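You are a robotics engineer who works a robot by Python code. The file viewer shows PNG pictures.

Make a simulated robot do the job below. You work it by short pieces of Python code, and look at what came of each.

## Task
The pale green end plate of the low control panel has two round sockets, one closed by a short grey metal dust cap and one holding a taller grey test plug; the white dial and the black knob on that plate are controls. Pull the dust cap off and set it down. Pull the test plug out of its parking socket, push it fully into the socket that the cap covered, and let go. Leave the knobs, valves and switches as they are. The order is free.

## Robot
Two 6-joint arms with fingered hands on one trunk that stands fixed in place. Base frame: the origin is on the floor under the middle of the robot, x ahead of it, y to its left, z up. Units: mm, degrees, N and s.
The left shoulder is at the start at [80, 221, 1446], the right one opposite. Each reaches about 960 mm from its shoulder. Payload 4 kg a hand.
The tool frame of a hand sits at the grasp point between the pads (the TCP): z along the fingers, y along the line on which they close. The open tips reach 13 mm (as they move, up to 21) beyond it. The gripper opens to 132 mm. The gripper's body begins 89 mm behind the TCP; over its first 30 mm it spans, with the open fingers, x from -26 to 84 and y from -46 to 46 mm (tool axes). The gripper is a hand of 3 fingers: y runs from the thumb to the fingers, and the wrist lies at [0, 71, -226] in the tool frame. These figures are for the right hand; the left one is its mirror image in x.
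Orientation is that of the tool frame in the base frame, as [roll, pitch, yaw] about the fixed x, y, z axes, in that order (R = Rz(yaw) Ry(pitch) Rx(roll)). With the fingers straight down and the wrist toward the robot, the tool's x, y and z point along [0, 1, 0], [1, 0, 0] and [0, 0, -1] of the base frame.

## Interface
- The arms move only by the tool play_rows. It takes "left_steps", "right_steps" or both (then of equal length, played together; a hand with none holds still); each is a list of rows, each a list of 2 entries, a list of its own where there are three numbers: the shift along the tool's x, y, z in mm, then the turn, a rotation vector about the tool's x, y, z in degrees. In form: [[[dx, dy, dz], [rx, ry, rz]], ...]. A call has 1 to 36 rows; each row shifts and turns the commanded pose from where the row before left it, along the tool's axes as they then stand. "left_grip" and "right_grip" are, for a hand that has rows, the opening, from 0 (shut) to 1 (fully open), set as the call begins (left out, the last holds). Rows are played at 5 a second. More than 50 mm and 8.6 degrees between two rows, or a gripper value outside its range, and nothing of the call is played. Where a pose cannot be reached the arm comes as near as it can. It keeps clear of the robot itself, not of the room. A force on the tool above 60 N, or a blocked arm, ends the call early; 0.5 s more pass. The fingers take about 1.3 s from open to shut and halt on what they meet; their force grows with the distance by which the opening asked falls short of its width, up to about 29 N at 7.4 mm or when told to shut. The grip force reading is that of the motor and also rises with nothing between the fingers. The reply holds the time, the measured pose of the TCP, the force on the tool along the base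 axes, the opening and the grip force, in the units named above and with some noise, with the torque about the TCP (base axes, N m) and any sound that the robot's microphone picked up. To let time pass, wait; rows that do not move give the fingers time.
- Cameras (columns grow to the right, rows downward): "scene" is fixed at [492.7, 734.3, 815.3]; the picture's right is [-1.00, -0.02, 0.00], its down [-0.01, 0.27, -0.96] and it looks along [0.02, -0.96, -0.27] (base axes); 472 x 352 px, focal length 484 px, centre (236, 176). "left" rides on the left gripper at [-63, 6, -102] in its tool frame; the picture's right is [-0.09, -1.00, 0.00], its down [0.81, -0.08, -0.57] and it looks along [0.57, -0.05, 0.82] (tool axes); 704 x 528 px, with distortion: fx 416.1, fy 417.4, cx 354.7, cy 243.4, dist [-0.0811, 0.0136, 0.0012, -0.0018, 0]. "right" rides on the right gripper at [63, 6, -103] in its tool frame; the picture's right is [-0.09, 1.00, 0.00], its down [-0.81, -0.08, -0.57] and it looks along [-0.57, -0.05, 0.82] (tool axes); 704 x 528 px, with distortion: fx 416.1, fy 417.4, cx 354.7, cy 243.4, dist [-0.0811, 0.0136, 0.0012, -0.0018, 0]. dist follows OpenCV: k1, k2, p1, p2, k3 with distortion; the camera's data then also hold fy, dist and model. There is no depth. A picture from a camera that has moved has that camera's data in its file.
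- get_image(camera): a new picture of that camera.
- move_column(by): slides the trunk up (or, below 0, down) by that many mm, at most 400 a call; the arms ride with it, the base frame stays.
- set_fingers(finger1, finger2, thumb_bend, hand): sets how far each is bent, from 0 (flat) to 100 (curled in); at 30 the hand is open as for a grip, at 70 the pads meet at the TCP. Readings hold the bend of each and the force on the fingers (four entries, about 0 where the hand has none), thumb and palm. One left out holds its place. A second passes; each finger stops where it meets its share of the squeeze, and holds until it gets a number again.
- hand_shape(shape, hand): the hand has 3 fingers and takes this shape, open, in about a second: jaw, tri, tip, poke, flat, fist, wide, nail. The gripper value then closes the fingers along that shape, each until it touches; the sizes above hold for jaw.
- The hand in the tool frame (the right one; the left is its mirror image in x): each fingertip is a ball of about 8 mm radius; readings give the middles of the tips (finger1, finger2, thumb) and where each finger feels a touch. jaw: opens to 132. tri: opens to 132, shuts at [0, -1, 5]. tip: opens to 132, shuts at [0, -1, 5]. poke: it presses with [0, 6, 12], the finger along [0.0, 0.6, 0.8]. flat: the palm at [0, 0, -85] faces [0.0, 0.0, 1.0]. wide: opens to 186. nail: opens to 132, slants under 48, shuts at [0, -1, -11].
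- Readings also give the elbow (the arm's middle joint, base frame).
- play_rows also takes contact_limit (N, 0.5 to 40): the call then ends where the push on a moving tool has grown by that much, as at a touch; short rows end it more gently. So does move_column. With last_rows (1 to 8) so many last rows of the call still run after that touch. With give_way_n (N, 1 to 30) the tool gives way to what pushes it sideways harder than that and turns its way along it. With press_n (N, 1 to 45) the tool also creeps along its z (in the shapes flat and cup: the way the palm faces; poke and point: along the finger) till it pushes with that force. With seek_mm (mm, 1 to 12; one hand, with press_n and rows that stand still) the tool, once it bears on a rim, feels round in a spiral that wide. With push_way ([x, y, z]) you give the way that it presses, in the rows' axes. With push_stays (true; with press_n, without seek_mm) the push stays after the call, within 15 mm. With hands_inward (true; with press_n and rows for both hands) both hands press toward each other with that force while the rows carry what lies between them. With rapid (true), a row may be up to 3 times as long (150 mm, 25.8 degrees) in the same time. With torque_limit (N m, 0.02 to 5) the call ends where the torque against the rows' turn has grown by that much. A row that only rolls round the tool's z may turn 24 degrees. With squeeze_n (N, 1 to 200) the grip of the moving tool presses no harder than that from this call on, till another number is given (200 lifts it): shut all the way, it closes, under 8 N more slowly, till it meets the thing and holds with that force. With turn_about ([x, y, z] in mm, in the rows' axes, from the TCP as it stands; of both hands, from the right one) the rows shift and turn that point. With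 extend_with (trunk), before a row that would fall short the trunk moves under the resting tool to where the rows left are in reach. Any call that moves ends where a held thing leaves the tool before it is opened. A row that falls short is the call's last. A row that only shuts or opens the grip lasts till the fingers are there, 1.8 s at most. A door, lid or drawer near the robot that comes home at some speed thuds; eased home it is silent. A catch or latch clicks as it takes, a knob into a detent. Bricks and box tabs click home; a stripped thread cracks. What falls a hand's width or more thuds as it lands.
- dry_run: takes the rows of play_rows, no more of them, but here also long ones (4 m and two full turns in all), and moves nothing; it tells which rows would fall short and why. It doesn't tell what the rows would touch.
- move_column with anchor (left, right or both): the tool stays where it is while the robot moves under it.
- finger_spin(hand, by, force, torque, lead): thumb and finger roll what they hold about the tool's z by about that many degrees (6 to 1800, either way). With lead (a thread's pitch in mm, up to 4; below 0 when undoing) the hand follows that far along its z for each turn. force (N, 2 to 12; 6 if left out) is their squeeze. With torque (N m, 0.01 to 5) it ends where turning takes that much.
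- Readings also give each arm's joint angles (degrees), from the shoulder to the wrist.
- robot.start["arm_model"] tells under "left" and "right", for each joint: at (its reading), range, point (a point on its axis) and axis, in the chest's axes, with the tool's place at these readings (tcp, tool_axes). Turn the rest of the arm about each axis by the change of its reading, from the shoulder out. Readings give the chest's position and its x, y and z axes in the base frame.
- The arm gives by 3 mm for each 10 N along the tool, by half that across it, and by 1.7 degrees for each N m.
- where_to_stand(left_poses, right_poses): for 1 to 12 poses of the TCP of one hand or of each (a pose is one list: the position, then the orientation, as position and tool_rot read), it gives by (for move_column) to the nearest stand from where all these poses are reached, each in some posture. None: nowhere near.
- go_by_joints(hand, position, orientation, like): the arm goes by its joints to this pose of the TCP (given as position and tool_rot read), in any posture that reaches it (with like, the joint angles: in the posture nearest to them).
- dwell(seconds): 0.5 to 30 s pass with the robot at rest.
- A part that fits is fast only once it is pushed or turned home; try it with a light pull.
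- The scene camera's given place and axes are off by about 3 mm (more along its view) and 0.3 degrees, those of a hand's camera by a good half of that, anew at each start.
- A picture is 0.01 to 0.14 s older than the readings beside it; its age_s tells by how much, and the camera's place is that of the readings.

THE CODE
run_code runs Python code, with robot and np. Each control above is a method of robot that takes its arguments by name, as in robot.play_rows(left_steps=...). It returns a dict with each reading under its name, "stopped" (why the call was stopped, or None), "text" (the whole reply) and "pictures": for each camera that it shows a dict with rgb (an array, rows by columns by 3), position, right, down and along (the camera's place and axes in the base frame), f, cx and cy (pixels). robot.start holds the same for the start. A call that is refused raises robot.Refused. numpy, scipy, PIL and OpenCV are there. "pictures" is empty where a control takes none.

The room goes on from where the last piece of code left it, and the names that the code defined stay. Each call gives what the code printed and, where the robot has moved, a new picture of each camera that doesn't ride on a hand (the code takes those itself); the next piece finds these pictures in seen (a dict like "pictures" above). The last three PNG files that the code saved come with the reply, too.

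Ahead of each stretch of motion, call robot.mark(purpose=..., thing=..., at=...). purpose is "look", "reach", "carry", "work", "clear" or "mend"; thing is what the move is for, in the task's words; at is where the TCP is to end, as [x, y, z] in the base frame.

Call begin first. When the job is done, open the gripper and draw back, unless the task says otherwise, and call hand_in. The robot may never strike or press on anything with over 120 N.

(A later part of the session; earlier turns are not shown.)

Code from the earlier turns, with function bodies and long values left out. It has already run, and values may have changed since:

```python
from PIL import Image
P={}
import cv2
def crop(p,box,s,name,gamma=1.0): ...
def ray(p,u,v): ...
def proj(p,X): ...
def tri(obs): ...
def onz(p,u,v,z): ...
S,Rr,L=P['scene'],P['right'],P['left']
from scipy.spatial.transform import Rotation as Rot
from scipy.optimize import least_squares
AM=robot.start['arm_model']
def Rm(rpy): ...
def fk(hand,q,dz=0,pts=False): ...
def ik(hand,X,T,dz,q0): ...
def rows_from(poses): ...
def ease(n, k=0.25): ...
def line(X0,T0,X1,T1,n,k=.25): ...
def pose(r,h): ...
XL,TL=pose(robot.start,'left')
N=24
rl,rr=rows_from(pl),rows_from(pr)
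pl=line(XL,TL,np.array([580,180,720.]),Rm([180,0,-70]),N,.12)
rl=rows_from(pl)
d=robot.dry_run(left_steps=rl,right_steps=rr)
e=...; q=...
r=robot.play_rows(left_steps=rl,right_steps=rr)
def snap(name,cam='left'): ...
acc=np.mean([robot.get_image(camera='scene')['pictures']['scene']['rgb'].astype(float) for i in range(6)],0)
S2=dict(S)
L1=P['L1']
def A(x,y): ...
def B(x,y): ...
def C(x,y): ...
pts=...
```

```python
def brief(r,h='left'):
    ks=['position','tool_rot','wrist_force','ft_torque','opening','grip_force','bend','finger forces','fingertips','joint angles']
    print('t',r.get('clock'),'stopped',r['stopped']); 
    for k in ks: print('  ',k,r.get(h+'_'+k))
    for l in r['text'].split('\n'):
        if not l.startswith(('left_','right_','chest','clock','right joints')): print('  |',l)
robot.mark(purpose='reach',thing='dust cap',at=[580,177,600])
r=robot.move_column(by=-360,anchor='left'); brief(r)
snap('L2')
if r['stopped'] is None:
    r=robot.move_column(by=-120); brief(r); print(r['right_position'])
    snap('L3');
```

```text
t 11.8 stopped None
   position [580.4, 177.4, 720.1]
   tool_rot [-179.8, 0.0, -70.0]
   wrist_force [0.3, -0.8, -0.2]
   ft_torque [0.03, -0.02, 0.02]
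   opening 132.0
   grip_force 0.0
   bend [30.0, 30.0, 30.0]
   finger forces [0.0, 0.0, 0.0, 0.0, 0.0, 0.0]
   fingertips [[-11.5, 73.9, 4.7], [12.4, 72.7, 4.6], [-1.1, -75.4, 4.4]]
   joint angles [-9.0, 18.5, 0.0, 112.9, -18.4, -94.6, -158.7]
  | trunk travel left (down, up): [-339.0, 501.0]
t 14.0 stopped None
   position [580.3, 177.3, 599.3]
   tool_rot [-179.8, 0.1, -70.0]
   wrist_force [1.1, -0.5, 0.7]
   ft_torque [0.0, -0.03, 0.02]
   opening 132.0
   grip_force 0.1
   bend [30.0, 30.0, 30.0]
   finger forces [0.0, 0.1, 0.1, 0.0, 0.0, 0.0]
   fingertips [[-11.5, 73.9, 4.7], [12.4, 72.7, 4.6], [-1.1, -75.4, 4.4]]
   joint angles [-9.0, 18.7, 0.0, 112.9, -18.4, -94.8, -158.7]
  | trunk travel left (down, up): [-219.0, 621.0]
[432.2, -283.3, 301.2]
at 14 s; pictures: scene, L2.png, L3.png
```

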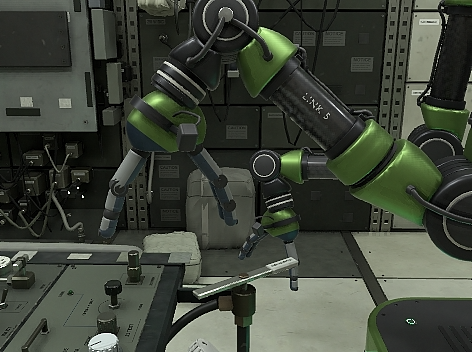

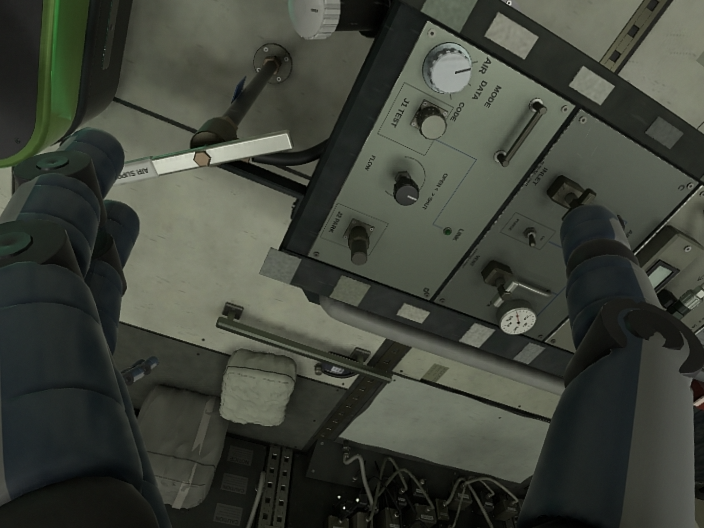

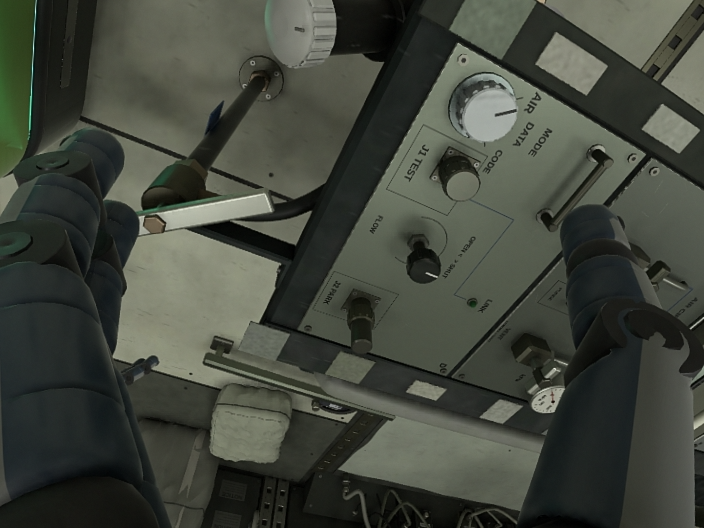

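```python
T70=Rm([180,0,-70])
def go(X1,T1=None,n=None,grip=None,step=22,k=.25,**kw):
    global r
    X0,T0=pose(r,'left')
    T1=T0 if T1 is None else T1
    X1=np.array(X1,float)
    if n is None: n=max(2,int(np.ceil(np.linalg.norm(X1-X0)/step)))
    rows=rows_from(line(X0,T0,X1,T1,n,k))
    if grip is not None: kw['left_grip']=grip
    r=robot.play_rows(left_steps=rows,**kw); brief(r); return r
robot.mark(purpose='reach',thing='dust cap',at=[681,148,433])
go([681,150,505],T70,n=8,grip=0.42)
snap('L4');
```

```text
t 16.1 stopped None
   position [679.4, 150.3, 505.2]
   tool_rot [179.9, 0.1, -69.9]
   wrist_force [-0.4, -0.1, -0.1]
   ft_torque [0.0, 0.0, -0.02]
   opening 54.7
   grip_force 0.0
   bend [53.0, 53.0, 53.0]
   finger forces [0.0, 0.1, 0.0, 0.0, 0.0, 0.0]
   fingertips [[-12.1, 35.4, 5.4], [11.9, 35.3, 5.3], [0.1, -36.4, 4.2]]
   joint angles [-10.2, 27.4, 0.0, 82.0, -19.8, -74.4, -150.4]
  | left joints allow a turn about the tool's z of: [20.0, -90.0]
  | trunk travel left (down, up): [-219.0, 621.0]
at 16 s; pictures: scene, L4.png
```

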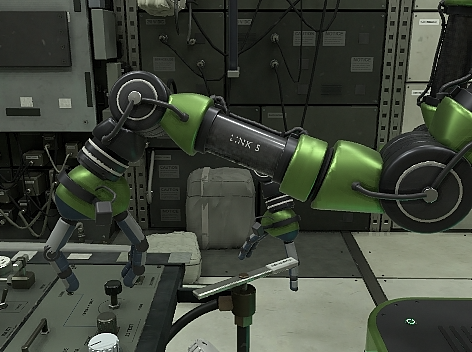

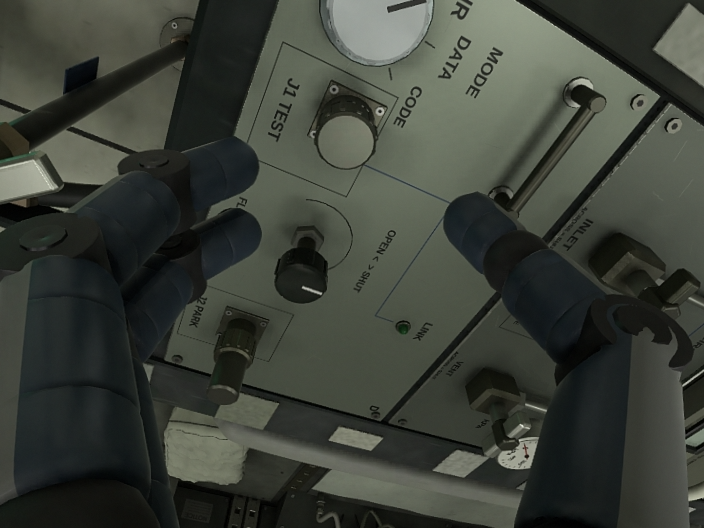

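```python
def projN(p,X):
    d=np.asarray(X,float).reshape(-1,3)-p['position']; c=np.stack([d@p['right'],d@p['down'],d@p['along']],1)
    x,y=c[:,0]/c[:,2],c[:,1]/c[:,2]
    if 'dist' in p:
        k1,k2,p1,p2,k3=p['dist']; r2=x*x+y*y; g=1+k1*r2+k2*r2**2
        x,y=x*g+2*p1*x*y+p2*(r2+2*x*x),y*g+p1*(r2+2*y*y)+2*p2*x*y
    return np.stack([p['cx']+p['f']*x,p['cy']+p.get('fy',p['f'])*y],1)
def ortho(p,z,x0=620,x1=820,y0=-70,y1=240,s=3):
    xs=np.arange(x0,x1,1/s); ys=np.arange(y1,y0,-1/s)
    Xg,Yg=np.meshgrid(xs,ys); uv=projN(p,np.stack([Xg,Yg,np.full_like(Xg,z)],-1)).reshape(*Xg.shape,2).astype(np.float32)
    return cv2.remap(p['rgb'],uv[...,0],uv[...,1],cv2.INTER_CUBIC)
Image.fromarray(np.hstack([ortho(P[k],420) for k in ('L1','L3','L4')])).save('a.png')
crop(P['L4'],(270,30,430,210),6,'b.png',0.7)
crop(P['L4'],(170,280,310,420),7,'c.png',0.6)
```

```text
at 16 s; pictures: a.png, b.png, c.png
```

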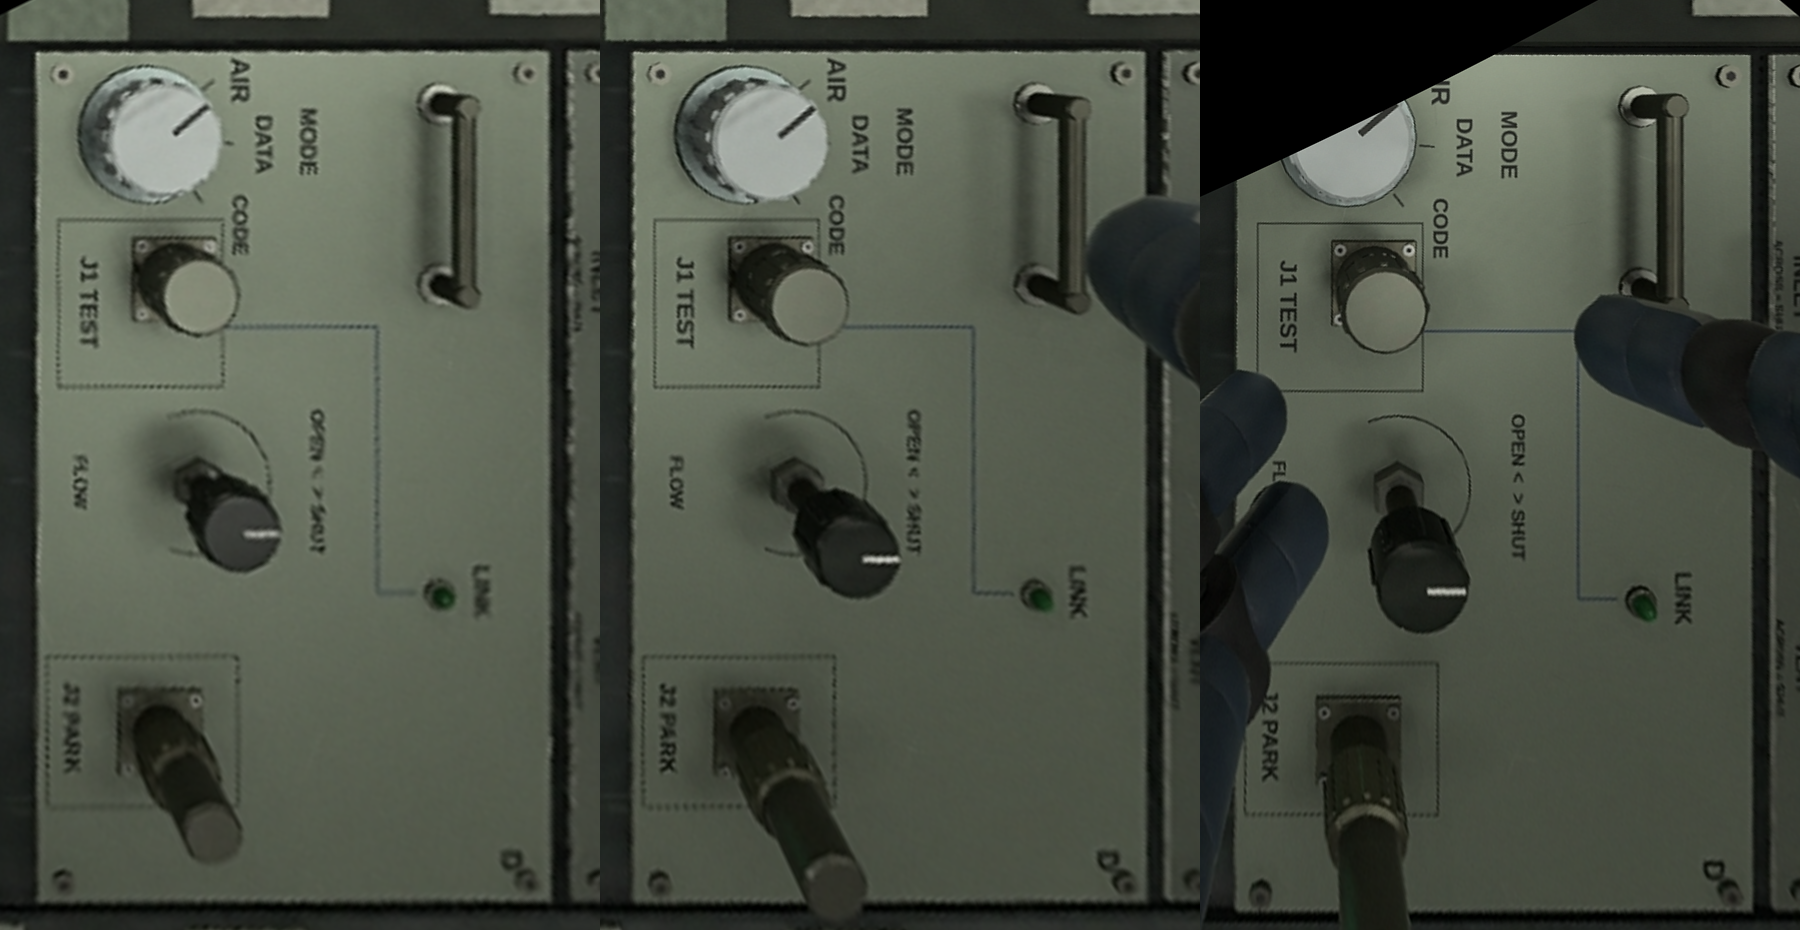

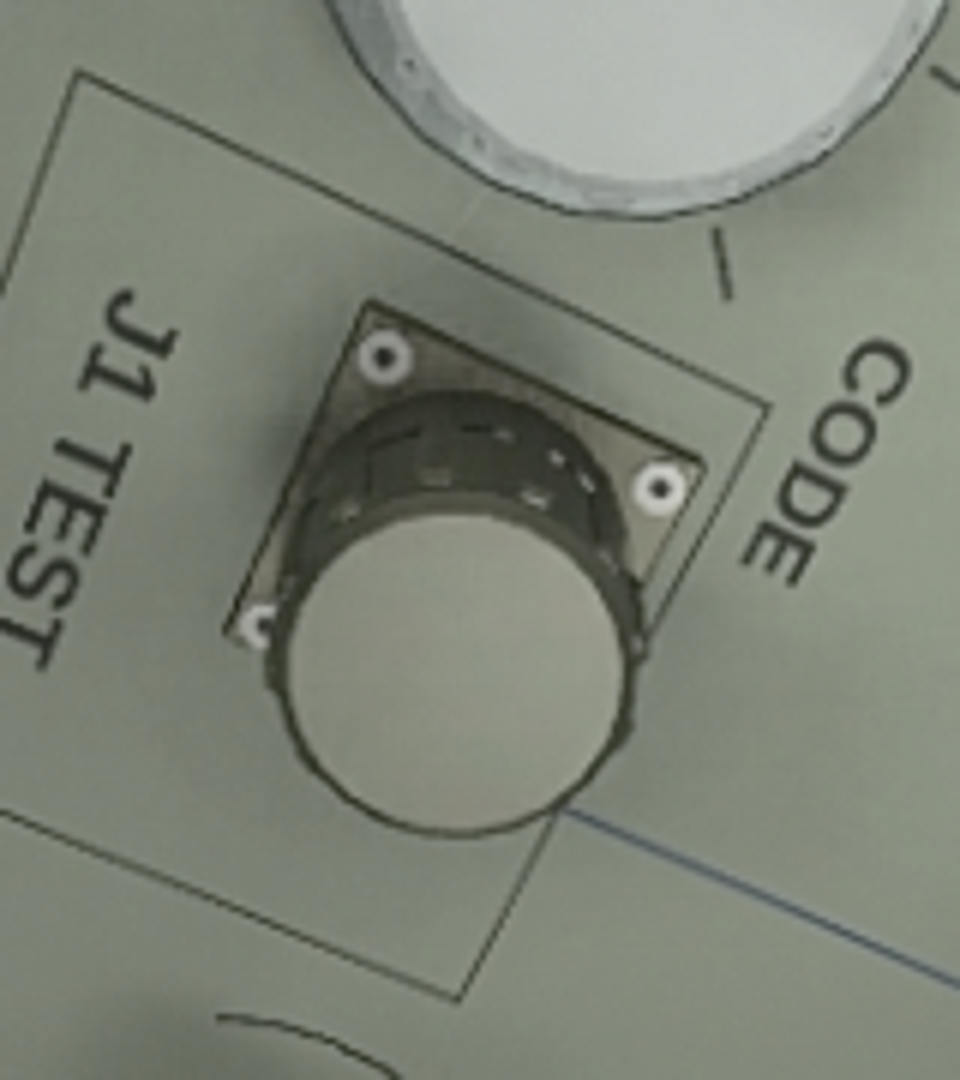

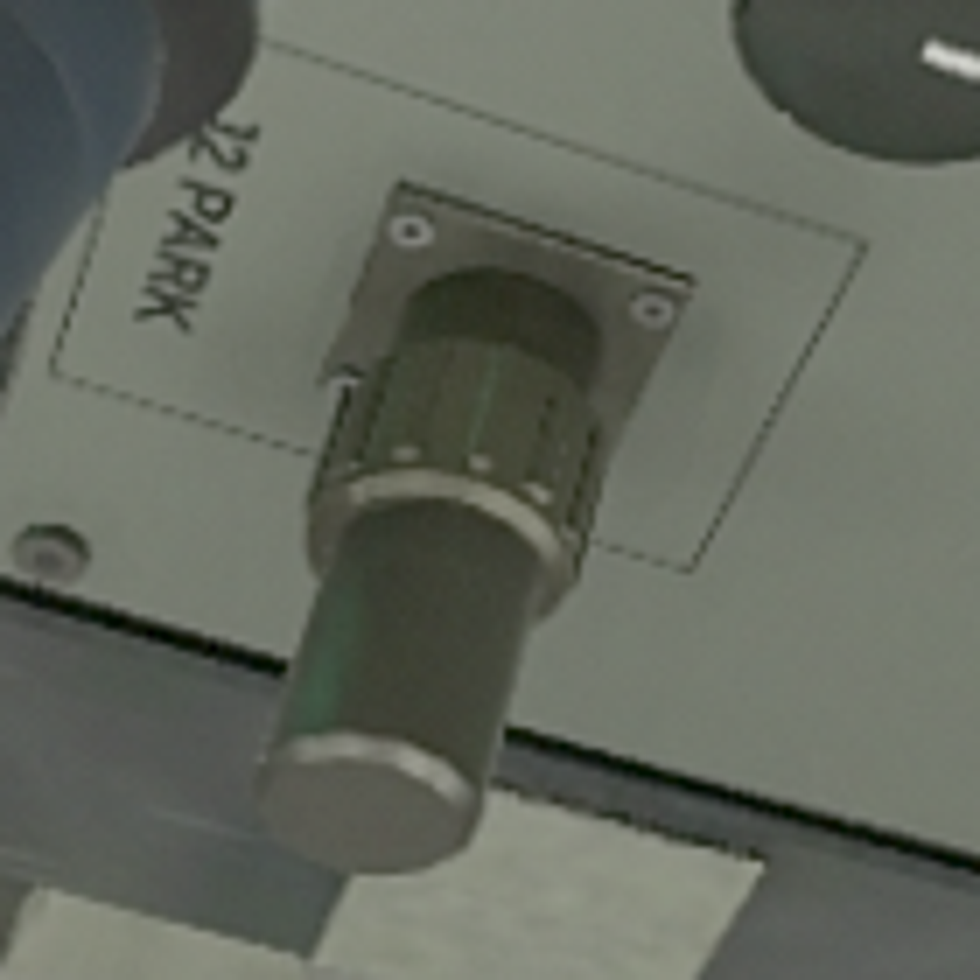

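```python
def gray(a): return cv2.cvtColor(a,cv2.COLOR_RGB2GRAY).astype(np.float32)
def patch(p,x,y,z,h,s=4):
    return gray(ortho(p,z,x-h,x+h,y-h,y+h,s))
def match(pref,p,x,y,z,h=7,m=6,s=4):
    a=cv2.GaussianBlur(patch(pref,x,y,z,h,s),(0,0),1.5); b=cv2.GaussianBlur(patch(p,x,y,z,h+m,s),(0,0),1.5)
    c=cv2.matchTemplate(b,a,cv2.TM_CCOEFF_NORMED); j,i=np.unravel_index(c.argmax(),c.shape)
    if not(0<i<c.shape[1]-1 and 0<j<c.shape[0]-1): return None
    di=.5*(c[j,i-1]-c[j,i+1])/(c[j,i-1]-2*c[j,i]+c[j,i+1]); dj=.5*(c[j-1,i]-c[j+1,i])/(c[j-1,i]-2*c[j,i]+c[j+1,i])
    return np.array([x+(i+di)/s-m,y-((j+dj)/s-m),z]),c.max()
# marks on the plate, in the L3 orthophoto
def o3(u,v): return (620+(u-600)/3,240-v/3)
marks={'testTL':o3(654,219),'testBL':o3(654,387),'testBR':o3(820,387),'l1':o3(974,327),'l2':o3(974,593),'parkTR':o3(835,657),'parkBR':o3(835,807),'parkBL':o3(643,807),
'J1':o3(686,270),'TEST':o3(686,330),'DATA':o3(860,150),'MODE':o3(904,130),'MODE2':o3(904,165),'OPEN':o3(914,425),'LINK':o3(1078,600),'PARK':o3(668,752),'CODE':o3(838,212),'arc':o3(775,414)}
obs=[]
for n,(x,y) in marks.items():
    line_=[]
    for k in ('L1','L2','L3','L4'):
        m=match(P['L3'],P[k],x,y,420)
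        if m and m[1]>.8: obs.append((n,k,projN(P[k],m[0])[0])); line_.append((k,np.round(m[0][:2]-[x,y],1).tolist()))
    print(n,line_)
for n,c in {'l1':C(120,757),'l2':C(303,470),'parkBL':C(983,284),'testTL':C(738,903)}.items(): obs.append((n,'scene',np.array(c[1:])))
def adj(p,dt,dr):
    B_=np.array([p['right'],p['down'],p['along']]).T; q=dict(p)
    q['position']=p['position']+B_@dt; B2=B_@Rot.from_rotvec(np.radians(dr)).as_matrix()
    q['right'],q['down'],q['along']=B2.T; return q
def bundle(obs,keys):
    names=sorted({o[0] for o in obs}); nk=len(keys)
    def cams(v):
        out={'scene':adj(P['scene'],v[7:10],v[10:13])}
        for i,k in enumerate(keys):
            w=v[13+6*i:19+6*i]; out[k]=adj(adj(P[k],v[1:4],v[4:7]),w[:3],w[3:])
        return out
    def f(v):
        cs=cams(v); xy=v[13+6*nk:].reshape(-1,2); res=[]
        for n,k,uv in obs:
            res+=list((projN(cs[k],[*xy[names.index(n)],v[0]])[0]-uv)/(.5 if k=='scene' else .25))
        res+=list(v[1:4]/1.8)+list(v[4:7]/.18)+list(v[7:10]/[3,3,5])+list(v[10:13]/.3)
        for i in range(nk): res+=list(v[13+6*i:16+6*i]/.3)+list(v[16+6*i:19+6*i]/.08)
        return np.array(res)
    v0=np.r_[420,np.zeros(12+6*nk),np.array([marks[n] for n in names]).ravel()]
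    s=least_squares(f,v0,loss='soft_l1',f_scale=2)
    cov=np.linalg.inv(s.jac.T@s.jac)
    print('z',s.x[0],'cam',np.round(s.x[1:7],2).tolist(),'scene',np.round(s.x[7:13],2).tolist(),'sd',np.round(np.sqrt(np.diag(cov))[:7],2).tolist(),'rms',np.sqrt(np.mean(s.fun**2)))
    print(np.round(s.x[13:13+6*nk].reshape(-1,6),2).tolist())
    return s.x,cams(s.x),dict(zip(names,s.x[13+6*nk:].reshape(-1,2)))
V,CS,MK=bundle(obs,['L1','L2','L3','L4'])
def D(x,y): return (270+x/6-.5,30+y/6-.5)
def E(x,y): return (170+x/7-.5,280+y/7-.5)
print('cap',tri([(CS['L1'],*A(387,645)[1:]),(CS['L4'],*D(455,670)),(CS['scene'],*C(510,668)[1:])]))
print('plug',tri([(CS['L1'],*B(359,652)[1:]),(CS['L4'],*E(368,812)),(CS['scene'],*C(748,95)[1:])]))
for z in (V[0]+2,):
    print([onz(CS['L4'],*D(*u),z) for u in [(384,357),(660,488),(265,626)]],[onz(CS['L4'],*E(*u),z) for u in [(410,231),(651,311),(345,386)]])
def overlay(p,r,name,box=(180,100,540,300),s=4,extra=()):
    X,T=pose(r,'left'); im=Image.fromarray((255*(p['rgb']/255.)**.6).astype(np.uint8)).crop(box); im=np.array(im.resize((im.width*s,im.height*s),Image.BICUBIC))
    def dot(P3,col):
        for u,v in projN(p,P3): cv2.circle(im,(int((u+.5-box[0])*s),int((v+.5-box[1])*s)),1,col,-1)
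    for t in r['left_fingertips']:
        c=X+T@np.array(t); d=c-p['position']; d/=np.linalg.norm(d); e1=np.cross(d,[1,0,0]); e1/=np.linalg.norm(e1); e2=np.cross(d,e1)
        a=np.linspace(0,2*np.pi,40); dot(c+8*(np.outer(np.cos(a),e1)+np.outer(np.sin(a),e2)),(255,0,0))
    for P3 in extra: dot(P3,(255,255,0))
    Image.fromarray(im).save(name)
overlay(CS['L4'],r,'a.png')
```

```text
testTL [('L1', [1.3, 0.0]), ('L2', [1.3, 0.0]), ('L3', [0.1, 0.0])]
testBL [('L1', [1.4, -0.0]), ('L3', [0.1, 0.0])]
testBR [('L1', [1.2, 0.0]), ('L2', [1.2, 0.1]), ('L3', [0.0, -0.0]), ('L4', [1.2, -1.4])]
l1 [('L1', [1.2, 0.0]), ('L2', [1.3, 0.1]), ('L3', [0.0, 0.0])]
l2 [('L1', [1.3, 0.0]), ('L2', [1.3, 0.2]), ('L3', [0.0, 0.0]), ('L4', [1.5, -2.0])]
parkTR [('L1', [1.1, -0.0]), ('L2', [1.1, 0.2]), ('L3', [-0.0, 0.0]), ('L4', [1.1, -2.2])]
parkBR [('L3', [0.0, -0.0])]
parkBL [('L1', [1.6, -0.2]), ('L2', [1.7, -0.2]), ('L3', [-0.0, 0.0]), ('L4', [0.9, -2.7])]
J1 [('L1', [1.3, -0.0]), ('L2', [1.3, 0.1]), ('L3', [-0.0, 0.0]), ('L4', [1.1, -1.1])]
TEST [('L1', [1.2, -0.0]), ('L2', [1.2, 0.1]), ('L3', [0.0, -0.0]), ('L4', [1.0, -1.3])]
DATA [('L1', [1.2, -0.0]), ('L2', [1.2, 0.0]), ('L3', [-0.0, -0.0]), ('L4', [1.4, -1.1])]
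MODE [('L1', [1.2, -0.1]), ('L2', [1.2, 0.1]), ('L3', [-0.0, -0.0]), ('L4', [1.5, -1.0])]
MODE2 [('L1', [1.2, -0.0]), ('L2', [1.2, 0.1]), ('L3', [0.0, -0.0]), ('L4', [1.5, -1.1])]
OPEN [('L1', [1.1, 0.0]), ('L2', [1.2, 0.1]), ('L3', [0.0, 0.0]), ('L4', [1.4, -1.6])]
LINK [('L1', [1.4, -0.1]), ('L2', [1.4, -0.1]), ('L3', [-0.0, -0.0]), ('L4', [1.8, -2.2])]
PARK [('L1', [1.5, 0.0]), ('L2', [1.4, 0.1]), ('L3', [-0.0, 0.0]), ('L4', [0.8, -2.5])]
CODE [('L1', [1.2, -0.0]), ('L2', [1.2, 0.0]), ('L3', [0.0, 0.0]), ('L4', [1.3, -1.1])]
arc [('L1', [1.4, 0.1]), ('L2', [1.2, 0.2]), ('L3', [-0.0, -0.0]), ('L4', [1.0, -1.5])]
z 421.11580389570423 cam [0.89, -0.28, 0.07, -0.04, 0.01, 0.1] scene [2.0, -0.98, 3.5, -0.12, 0.24, 0.0] sd [1.85, 1.76, 1.7, 1.74, 0.1, 0.1, 0.15] rms 0.33698363213525667
[[-0.1, 0.02, -0.06, -0.01, -0.05, 0.01], [-0.09, 0.03, -0.06, -0.01, -0.06, 0.02], [0.35, 0.27, 0.14, -0.08, 0.07, 0.03], [-0.09, -0.35, -0.02, 0.09, 0.05, -0.05]]
cap (array([677.9, 148. , 448.1]), [array([-0.2, -0.2]), array([-0.1,  0.2]), array([-0.2, -0. ])])
plug (array([672.8,  -1.1, 473.9]), [array([0.3, 0.2]), array([-0.7, -0.1]), array([0. , 0.1])])
[array([666.9, 158.7, 423.1]), array([689.4, 158.7, 423.1]), array([666.8, 136.1, 423.1])] [array([661.7,   7.6, 423.1]), array([684.2,   7.4, 423.1]), array([661.4, -14.6, 423.1])]
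at 16 s; pictures: a.png
```

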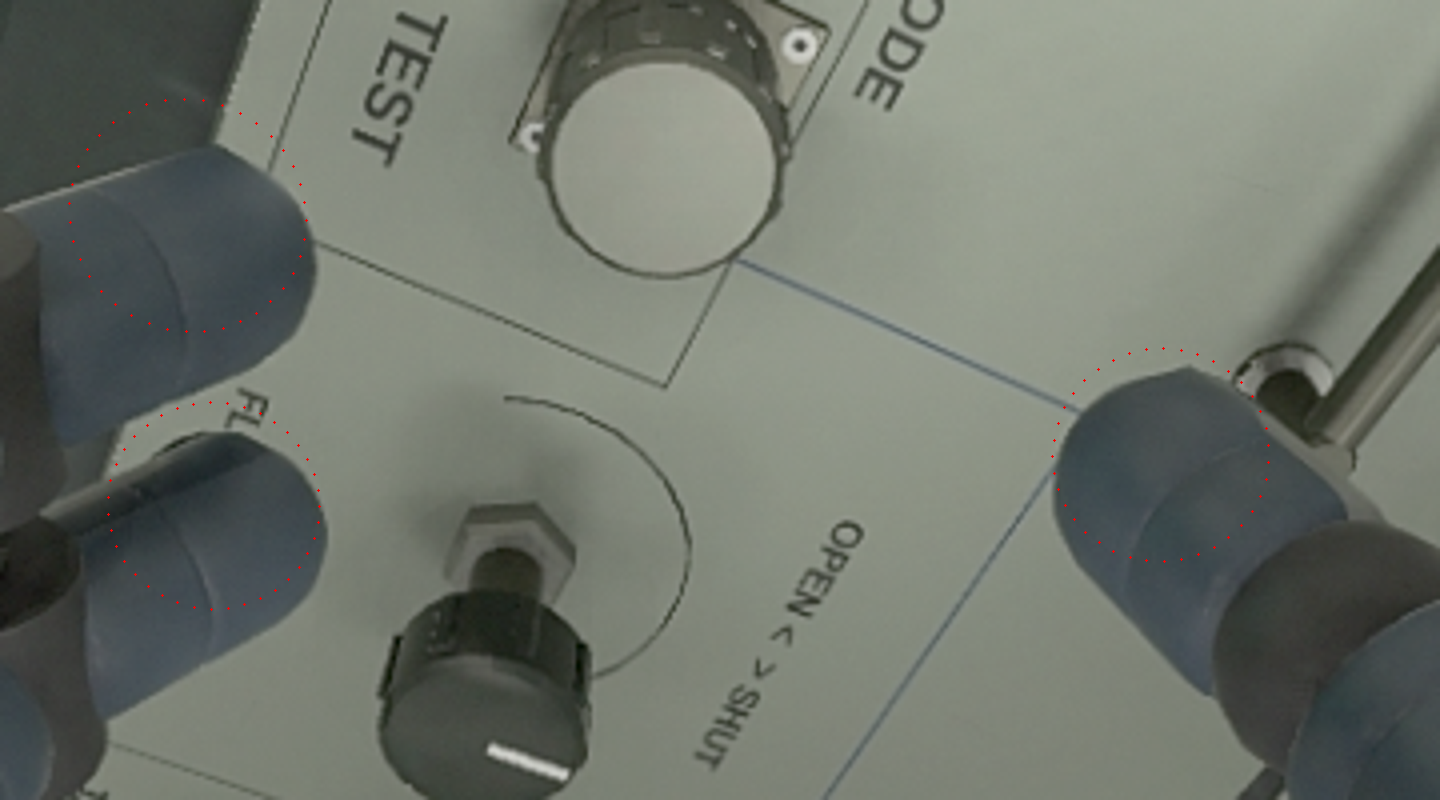

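```python
robot.mark(purpose='reach',thing='dust cap',at=[679.3,148,442])
go([679.3,148,442],T70,n=6,k=.35)
p=snap('L5')
def cal(p): return adj(p,V[1:4],V[4:7])
def circ(c,z,rad,n=48):
    a=np.linspace(0,2*np.pi,n); return np.stack([c[0]+rad*np.cos(a),c[1]+rad*np.sin(a),np.full(n,z)],1)
overlay(cal(p),r,'a.png',box=(180,70,540,330),extra=[circ((678,147.6),448,13)])
```

```text
t 17.8 stopped None
   position [678.8, 146.9, 441.1]
   tool_rot [-180.0, 0.1, -69.9]
   wrist_force [0.0, -0.5, 0.7]
   ft_torque [0.0, 0.01, 0.01]
   opening 55.2
   grip_force 0.2
   bend [53.0, 53.0, 53.0]
   finger forces [0.0, 0.1, 0.1, 0.1, 0.0, 0.0]
   fingertips [[-11.9, 36.6, 5.1], [12.8, 35.9, 5.3], [0.1, -36.4, 4.2]]
   joint angles [-10.6, 25.7, 0.0, 73.8, -21.3, -65.3, -146.4]
  | left joints allow a turn about the tool's z of: [20.0, -110.0]
  | trunk travel left (down, up): [-219.0, 621.0]
at 18 s; pictures: scene, L5.png, a.png
```

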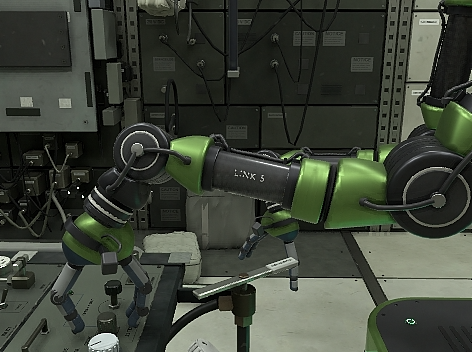

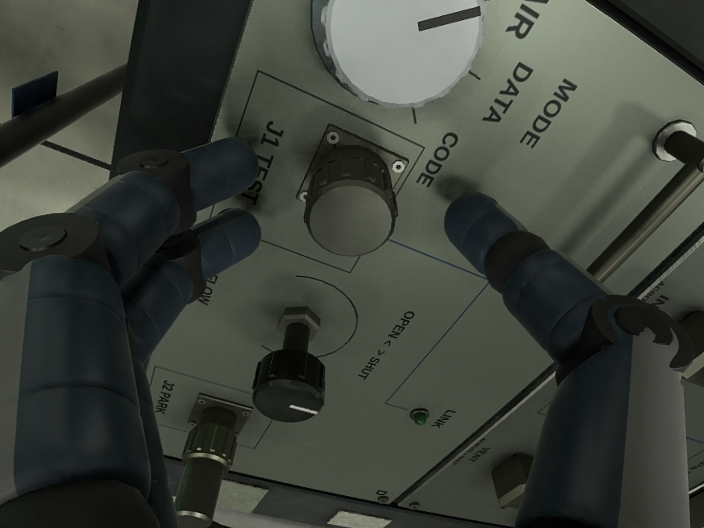

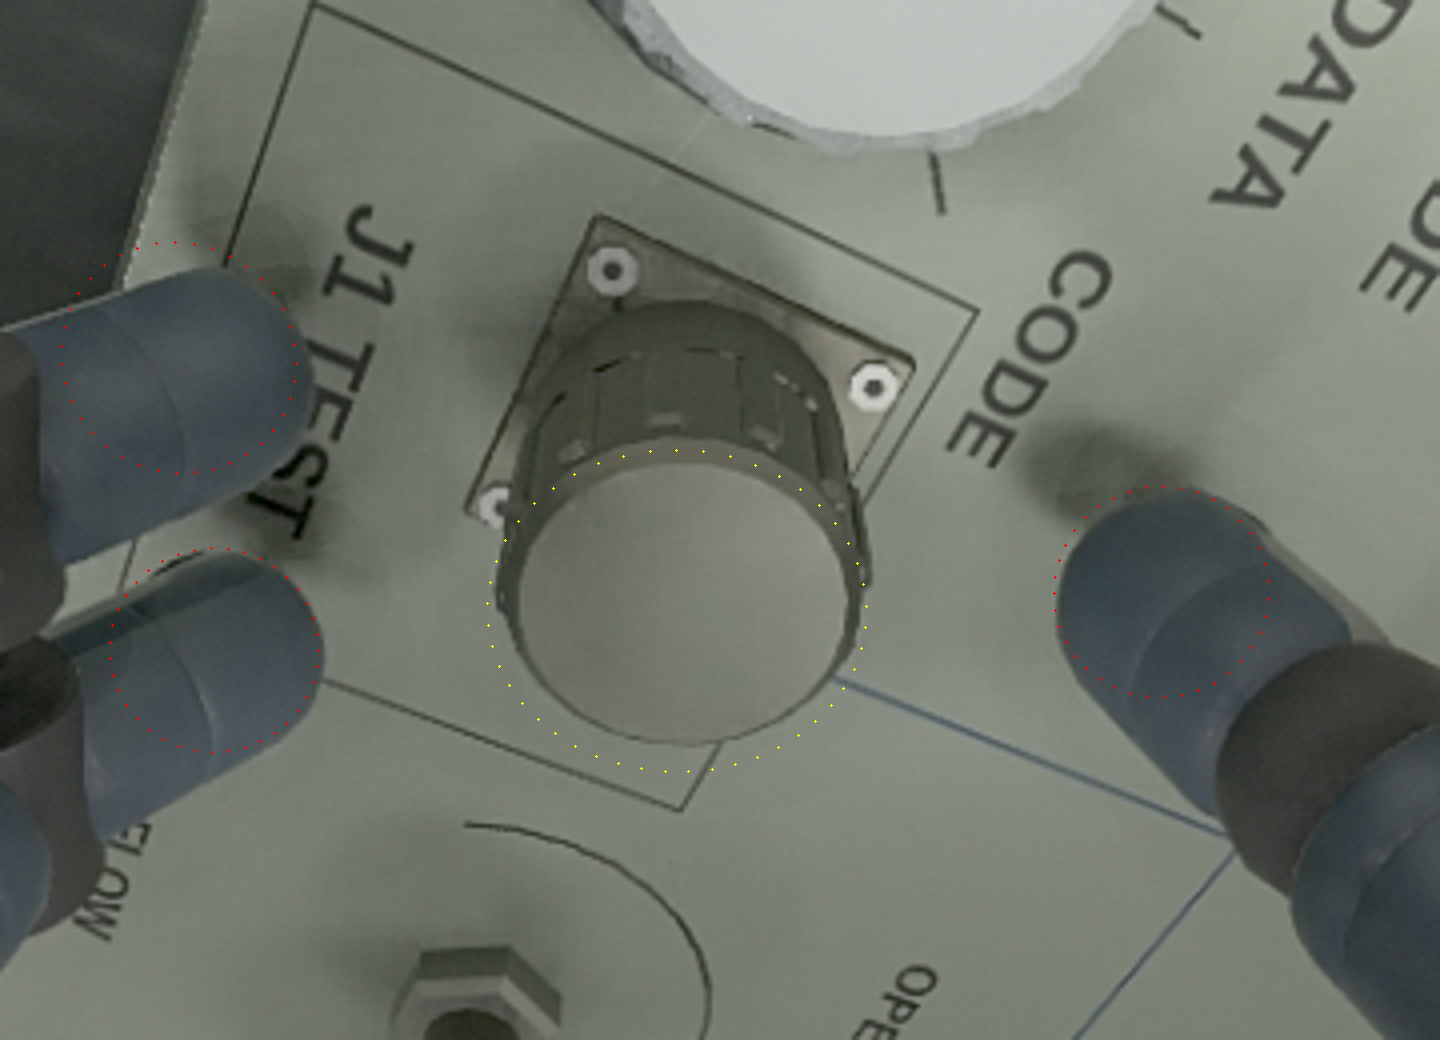

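```python
Z=[[0,0,0],[0,0,0]]
r=robot.play_rows(left_steps=[Z],left_grip=0.0); brief(r)
RD={}
def snap(name,cam='left',save=True):
    rr_=robot.get_image(camera=cam); p=rr_['pictures'][cam]; P[name]=p; RD[name]=rr_
    if save: Image.fromarray(p['rgb']).save(name+'.png')
    return p
p=snap('L6'); print(RD['L6']['text'])
```

```text
t 19.8 stopped None
   position [678.4, 146.9, 441.2]
   tool_rot [-180.0, 0.1, -69.9]
   wrist_force [2.0, -1.0, -0.2]
   ft_torque [-0.02, 0.03, 0.0]
   opening 15.2
   grip_force 20.3
   bend [65.0, 68.0, 64.0]
   finger forces [10.7, 6.6, 0.0, 0.1, 18.6, 0.0]
   fingertips [[-11.8, 15.9, 5.0], [11.5, 10.5, 5.4], [-0.2, -16.5, 4.2]]
   joint angles [-10.6, 25.7, 0.0, 73.8, -21.3, -65.2, -146.4]
  | left joints allow a turn about the tool's z of: [20.0, -110.0]
  | trunk travel left (down, up): [-219.0, 621.0]
taken
at 20 s; pictures: scene, L6.png
```

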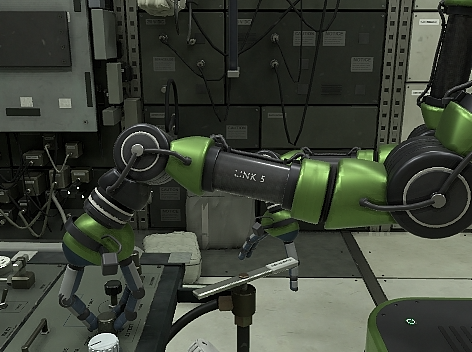

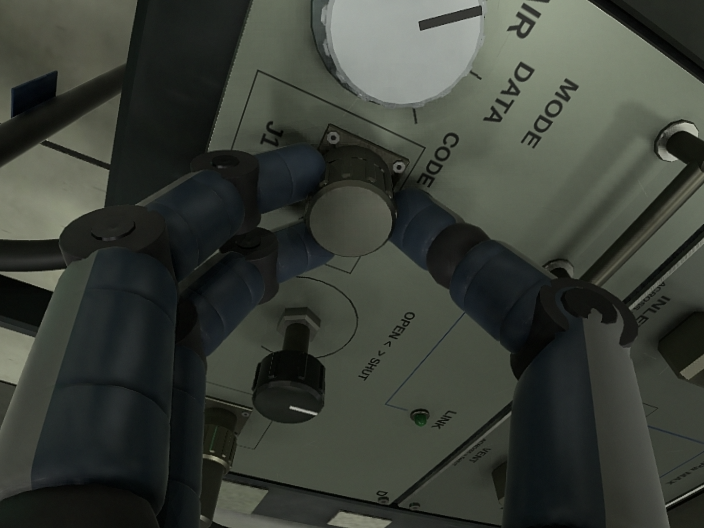

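```python
robot.mark(purpose='work',thing='dust cap',at=[678.4,147,481])
r=robot.play_rows(left_steps=[[[0,0,-d],[0,0,0]] for d in (1.5,2.5,3,3,4,5,7,8,6)]); brief(r)
p=snap('L7')
```

```text
t 22.1 stopped None
   position [679.0, 147.6, 481.6]
   tool_rot [-180.0, 0.0, -69.9]
   wrist_force [0.2, -0.4, -0.8]
   ft_torque [0.02, 0.02, -0.01]
   opening 15.3
   grip_force 20.7
   bend [65.0, 68.0, 64.0]
   finger forces [12.3, 8.4, 0.1, 0.0, 19.4, 0.1]
   fingertips [[-12.0, 17.5, 6.1], [11.5, 10.5, 5.4], [0.3, -17.0, 3.3]]
   joint angles [-10.4, 26.5, 0.0, 79.2, -20.3, -70.9, -148.9]
  | left joints allow a turn about the tool's z of: [20.0, -100.0]
  | trunk travel left (down, up): [-219.0, 621.0]
  | heard: pop
at 22 s; pictures: scene, L7.png
```

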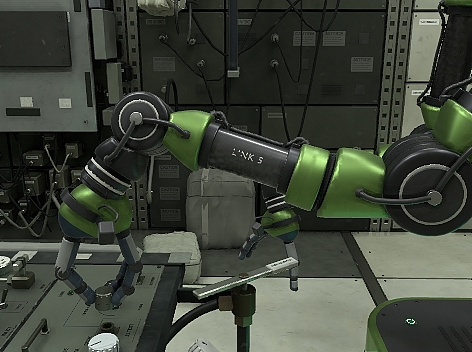

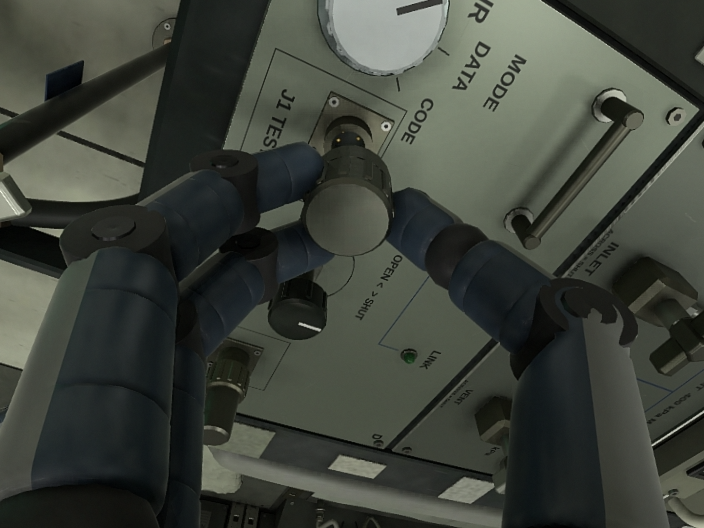

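```python
def sc(n=5):
    acc=np.mean([robot.get_image(camera='scene')['pictures']['scene']['rgb'].astype(float) for i in range(n)],0)
    s=dict(CS['scene']); s['rgb']=acc.astype(np.uint8); return s
S7=sc(); crop(S7,(60,262,150,352),11,'a.png',.7)
crop(P['L7'],(280,70,420,270),5,'b.png',.6)
for z in (421,430,435,440,460,465,470,475,480,488): print(z,(projN(S7,[678,148+12,z])[0]+.5-[60,262])*11,(projN(S7,[678,148,z])[0]+.5-[60,262])*11)
print([k for k in RD['L7'].keys()])
```

```text
421 [500.1 842.2] [526.3 785.4]
430 [494.7 778.9] [521.1 723. ]
435 [491.7 743.5] [518.3 688.1]
440 [488.7 708. ] [515.4 653.1]
460 [476.6 564.4] [503.7 511.5]
465 [473.5 528.1] [500.7 475.7]
470 [470.4 491.6] [497.7 439.8]
475 [467.3 455. ] [494.8 403.8]
480 [464.2 418.3] [491.8 367.6]
488 [459.2 359.2] [486.9 309.3]
['stopped', 'text', 'taken', 'pictures']
at 22 s; pictures: a.png, b.png
```

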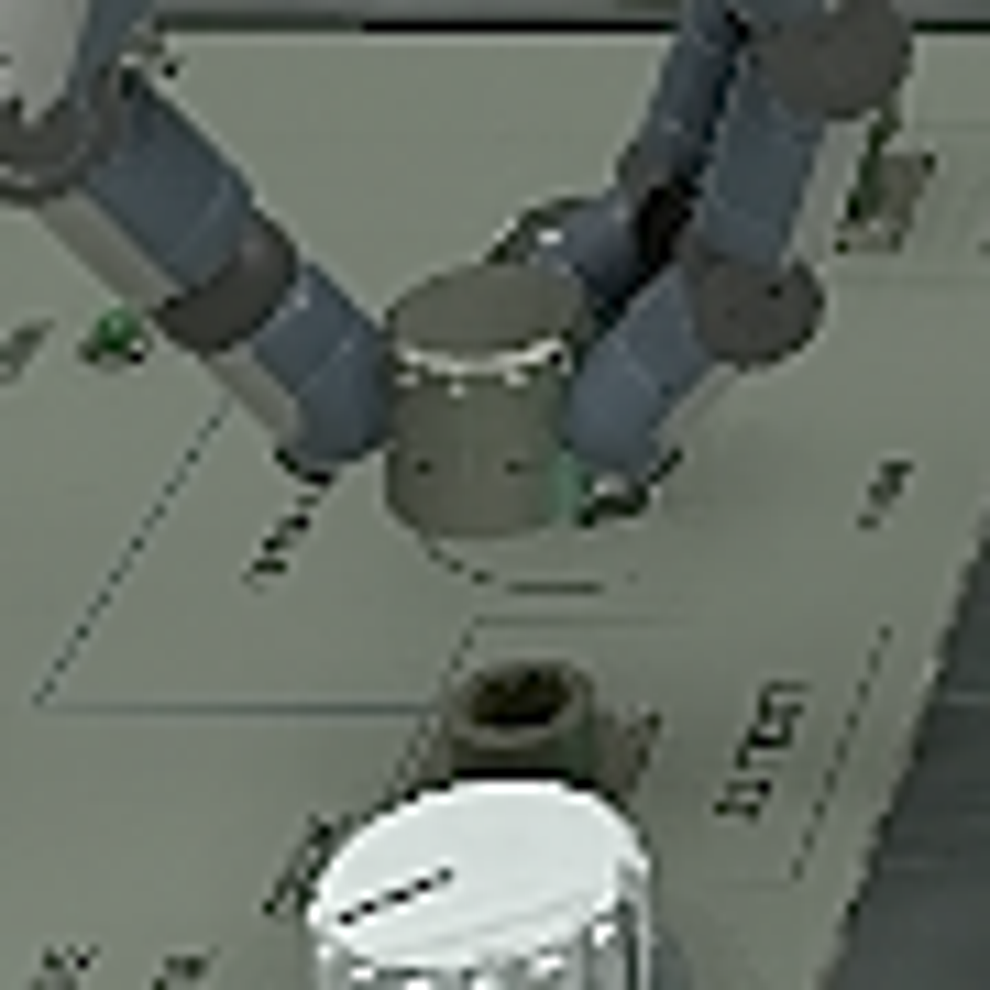

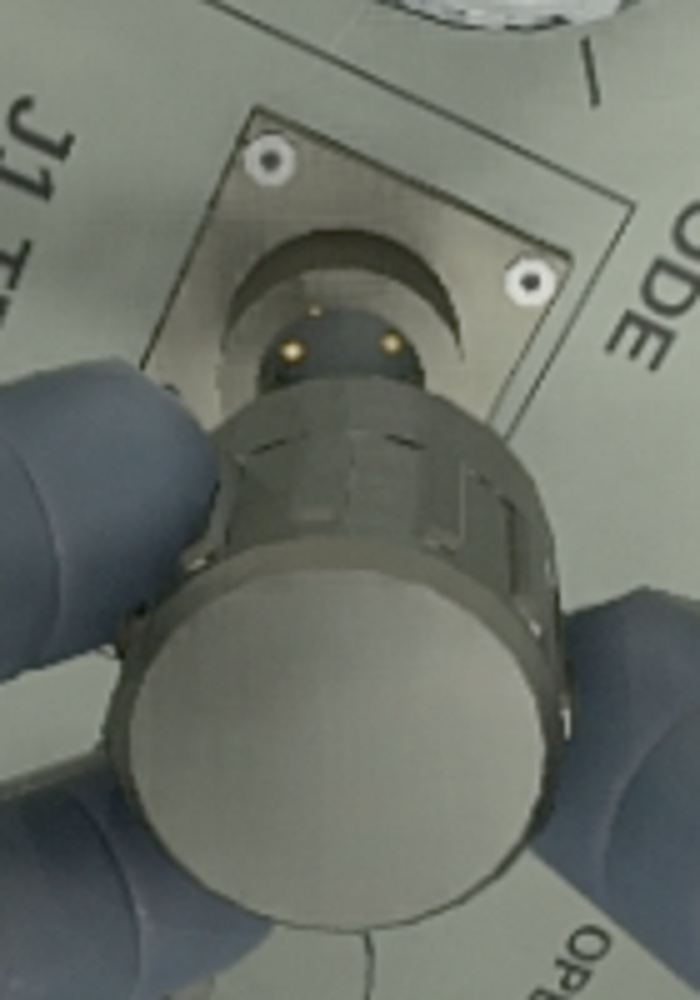

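```python
print('toggle',onz(CS['L1'],530,232,421),'inlet',onz(CS['L1'],562,185,421),'vent',onz(CS['L1'],493,269,421))
print('knob',tri([(CS['L1'],*B(642,275)[1:]),(CS['scene'],*C(568,372)[1:]),(CS['L4'],300,281)]))
# obstacles: x,y,r,top
OB={'knob':(686,79,15,462),'plug':(673,-2,12,475),'dial':(669,196,23,443),'J1':(678,148,11,433),'led':(767,42,6,431),'h1':(766,146,6,448),'h2':(766,175,6,448),'h3':(766,205,6,448),'toggle':(848,88,10,450),'inlet':(846,168,26,475),'vent':(835,15,26,485)}
def clear(X,yaw,op,skip=()):
    T=Rm([180,0,yaw]); e=(op-15)/2; out={}
    chain=[(17+e,5,8),(35+.8*e,-15,10),(62+.45*e,-41,12),(45,-100,13)]
    pts=[]
    for x,sg in((-12,1),(12,1),(0,-1)):
        for a,b in zip(chain[:-1],chain[1:]):
            for s in np.linspace(0,1,6):
                c=np.array(a)+(np.array(b)-a)*s; pts.append(np.r_[X+T@[x,sg*c[0],c[1]],c[2]])
    pts=np.array(pts)
    for n,(x,y,rad,top) in OB.items():
        if n in skip: continue
        dh=np.maximum(0,np.hypot(pts[:,0]-x,pts[:,1]-y)-rad); dv=np.maximum(0,pts[:,2]-top)
        out[n]=float((np.hypot(dh,dv)-pts[:,3]).min())
    return out
for yaw in (-70,-60,-50):
    best=[]
    for x in range(730,786,5):
        for y in range(55,121,5):
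            c=clear(np.array([x,y,438.5]),yaw,38); n=min(c,key=c.get); best.append((round(c[n],1),x,y,n))
    best.sort(reverse=True); print(yaw,best[:6])
    _,x,y,_=best[0]; print(ik('left',np.array([x,y,438.]),Rm([180,0,yaw]),-475.4,r['left_joint angles']))
```

```text
toggle [855.9  83.  421. ] inlet [849.  148.1 421. ] vent [848.8  18.6 421. ]
knob (array([685.4,  80.6, 460.9]), [array([ 0.5, -0.8]), array([0.1, 0.4]), array([-1. ,  2.9])])
-70 [(12.1, 765, 55, 'led'), (11.0, 760, 55, 'knob'), (10.7, 785, 95, 'toggle'), (9.4, 765, 60, 'knob'), (9.1, 780, 95, 'knob'), (8.7, 780, 90, 'knob')]
(array([ -17. ,   52.5,    0. ,   25.4,  -31.1,  -48.5, -128.2]), np.float64(3.6426620391234407e-13))
-60 [(13.6, 760, 55, 'plug'), (12.7, 760, 60, 'led'), (11.6, 760, 65, 'knob'), (11.3, 755, 60, 'plug'), (9.9, 765, 55, 'led'), (9.0, 755, 55, 'plug')]
(array([ -17.9,   55.3,    0. ,   19.8,  -37.2,  -52.2, -114.8]), np.float64(5.194756235542855e-13))
-50 [(12.7, 755, 65, 'led'), (12.7, 750, 65, 'plug'), (12.6, 755, 60, 'plug'), (12.3, 755, 70, 'led'), (11.8, 760, 55, 'led'), (11.0, 750, 70, 'knob')]
(array([ -17.9,   59. ,    0. ,   12.1,  -41.5,  -55.1, -102.5]), np.float64(0.14046663493550826))
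at 22 s; pictures: none, as the robot has not moved
```

```python
from scipy.interpolate import CubicSpline
def bez(ctrl,T0,T1,n,k=.25,rot_end=1.0):
    ctrl=np.array(ctrl,float); m=len(ctrl)-1
    from math import comb
    u=np.linspace(0,1,400); c=sum(comb(m,i)*np.outer(u**i*(1-u)**(m-i),ctrl[i]) for i in range(m+1))
    s=np.r_[0,np.cumsum(np.linalg.norm(np.diff(c,axis=0),axis=1))]; s/=s[-1]
    rv=Rot.from_matrix(T1@T0.T).as_rotvec()
    return [(np.array([np.interp(e,s,c[:,j]) for j in range(3)]),Rot.from_rotvec(rv*min(1,e/rot_end)).as_matrix()@T0) for e in ease(n,k)]
def yawof(T): return Rot.from_matrix(T).as_euler('xyz',degrees=True)[2]
T62=Rm([180,0,-62])
X0,T0=pose(r,'left')
path=bez([X0,[715,120,497],[758,62,505],[758,62,495],[758,62,446]],T0,T62,10,rot_end=.7)
for X,T in path:
    c=clear(X,yawof(T),15); n=min(c,key=c.get); print(X,n,round(c[n],1))
print(clear(np.array([758,62,438.5]),-62,34))
rows=rows_from(path)
d=robot.dry_run(left_steps=rows+[[[0,0,10],[0,0,0]]]); print(d['text'])
if 'every row is in reach' in d['text']:
    robot.mark(purpose='carry',thing='dust cap',at=[758,62,438.5])
    r=robot.play_rows(left_steps=rows); brief(r); snap('L8')
```

```text
[679.  147.6 481.6] dial 31.7
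[683.9 143.6 483.6] knob 30.2
[694.2 134.5 487.5] knob 23.0
[707.4 121.5 491.6] knob 19.3
[720.2 107.7 494.6] knob 21.7
[732.6  93.5 496.1] knob 25.6
[744.7  78.9 494.6] knob 28.1
[754.5  66.5 485. ] knob 29.7
[757.7  62.4 466.9] knob 23.1
[758.   62.  452.7] led 12.8
[758.  62. 446.] led 8.0
{'knob': 11.262053484078198, 'plug': 15.464883243395011, 'dial': 117.30112676181308, 'J1': 82.12474157054406, 'led': 13.084871508765062, 'h1': 54.753705501485456, 'h2': 80.94199093224474, 'h3': 108.41007603702396, 'toggle': 23.827668602197384, 'inlet': 42.66599662368537, 'vent': 41.090875737247046}
every row is in reach
left fingertips at the last pose, as now bent (base frame): [[738.0, 65.0, 430.0], [755.0, 47.0, 431.0], [774.0, 70.0, 433.0]]
t 25.3 stopped None
   position [759.2, 62.5, 446.9]
   tool_rot [179.9, 0.0, -62.2]
   wrist_force [0.1, 0.9, -0.5]
   ft_torque [-0.02, -0.01, -0.03]
   opening 15.3
   grip_force 20.0
   bend [65.0, 69.0, 64.0]
   finger forces [13.6, 8.6, 0.1, 0.1, 20.3, 0.0]
   fingertips [[-11.6, 17.0, 5.9], [11.5, 10.5, 5.4], [0.3, -17.0, 3.3]]
   joint angles [-17.4, 50.0, 0.0, 32.2, -33.1, -56.5, -122.5]
  | left joints allow a turn about the tool's z of: [30.0, -10.0]
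  | trunk travel left (down, up): [-219.0, 621.0]
at 25 s; pictures: scene, L8.png
```

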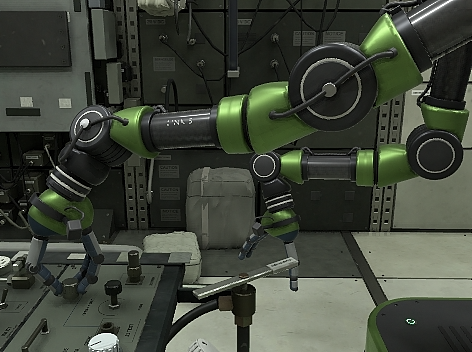

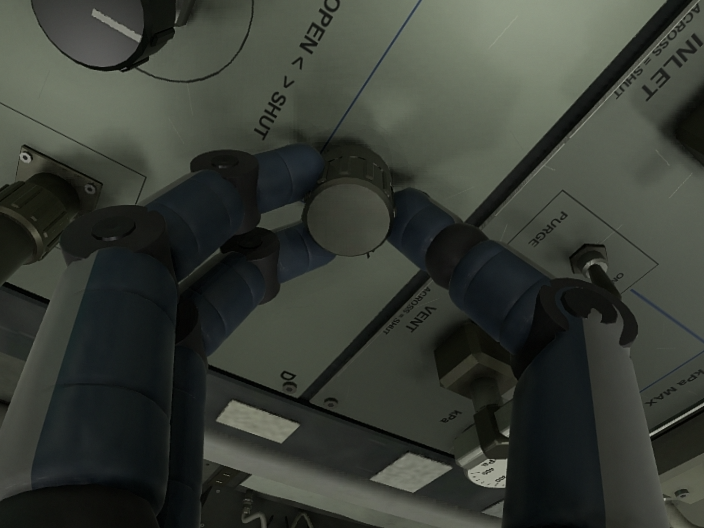

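```python
X0,T0=pose(r,'left')
def wrow(d,T): return [[float(v) for v in T.T@np.array(d,float)],[0,0,0]]
rows=[wrow([-.3,2,-2.5],T0),wrow([-.2,1.2,-2],T0)]+[wrow([0,0,-1.2],T0)]*8
r=robot.play_rows(left_steps=rows,contact_limit=3); brief(r); snap('L9');
```

```text
t 27.7 stopped stopped in row 9 (left hand): the force on the tool changed by as much as was asked; the commanded pose now lies on the row's line, as far along as the tool got
   position [758.4, 65.9, 437.7]
   tool_rot [179.8, 0.1, -62.2]
   wrist_force [0.7, 0.2, -0.2]
   ft_torque [0.01, -0.02, -0.01]
   opening 15.4
   grip_force 25.9
   bend [65.0, 69.0, 64.0]
   finger forces [16.9, 10.3, 0.0, 0.1, 25.4, 0.0]
   fingertips [[-12.0, 16.1, 5.2], [11.9, 9.9, 4.1], [0.3, -17.0, 3.3]]
   joint angles [-17.0, 50.5, 0.0, 29.6, -33.7, -54.6, -121.6]
  | left joints allow a turn about the tool's z of: [30.0, -10.0]
  | trunk travel left (down, up): [-219.0, 621.0]
  | stopped in row 9 (left hand): the force on the tool changed by as much as was asked; the commanded pose now lies on the row's line, as far along as the tool got
at 28 s; pictures: scene, L9.png
```

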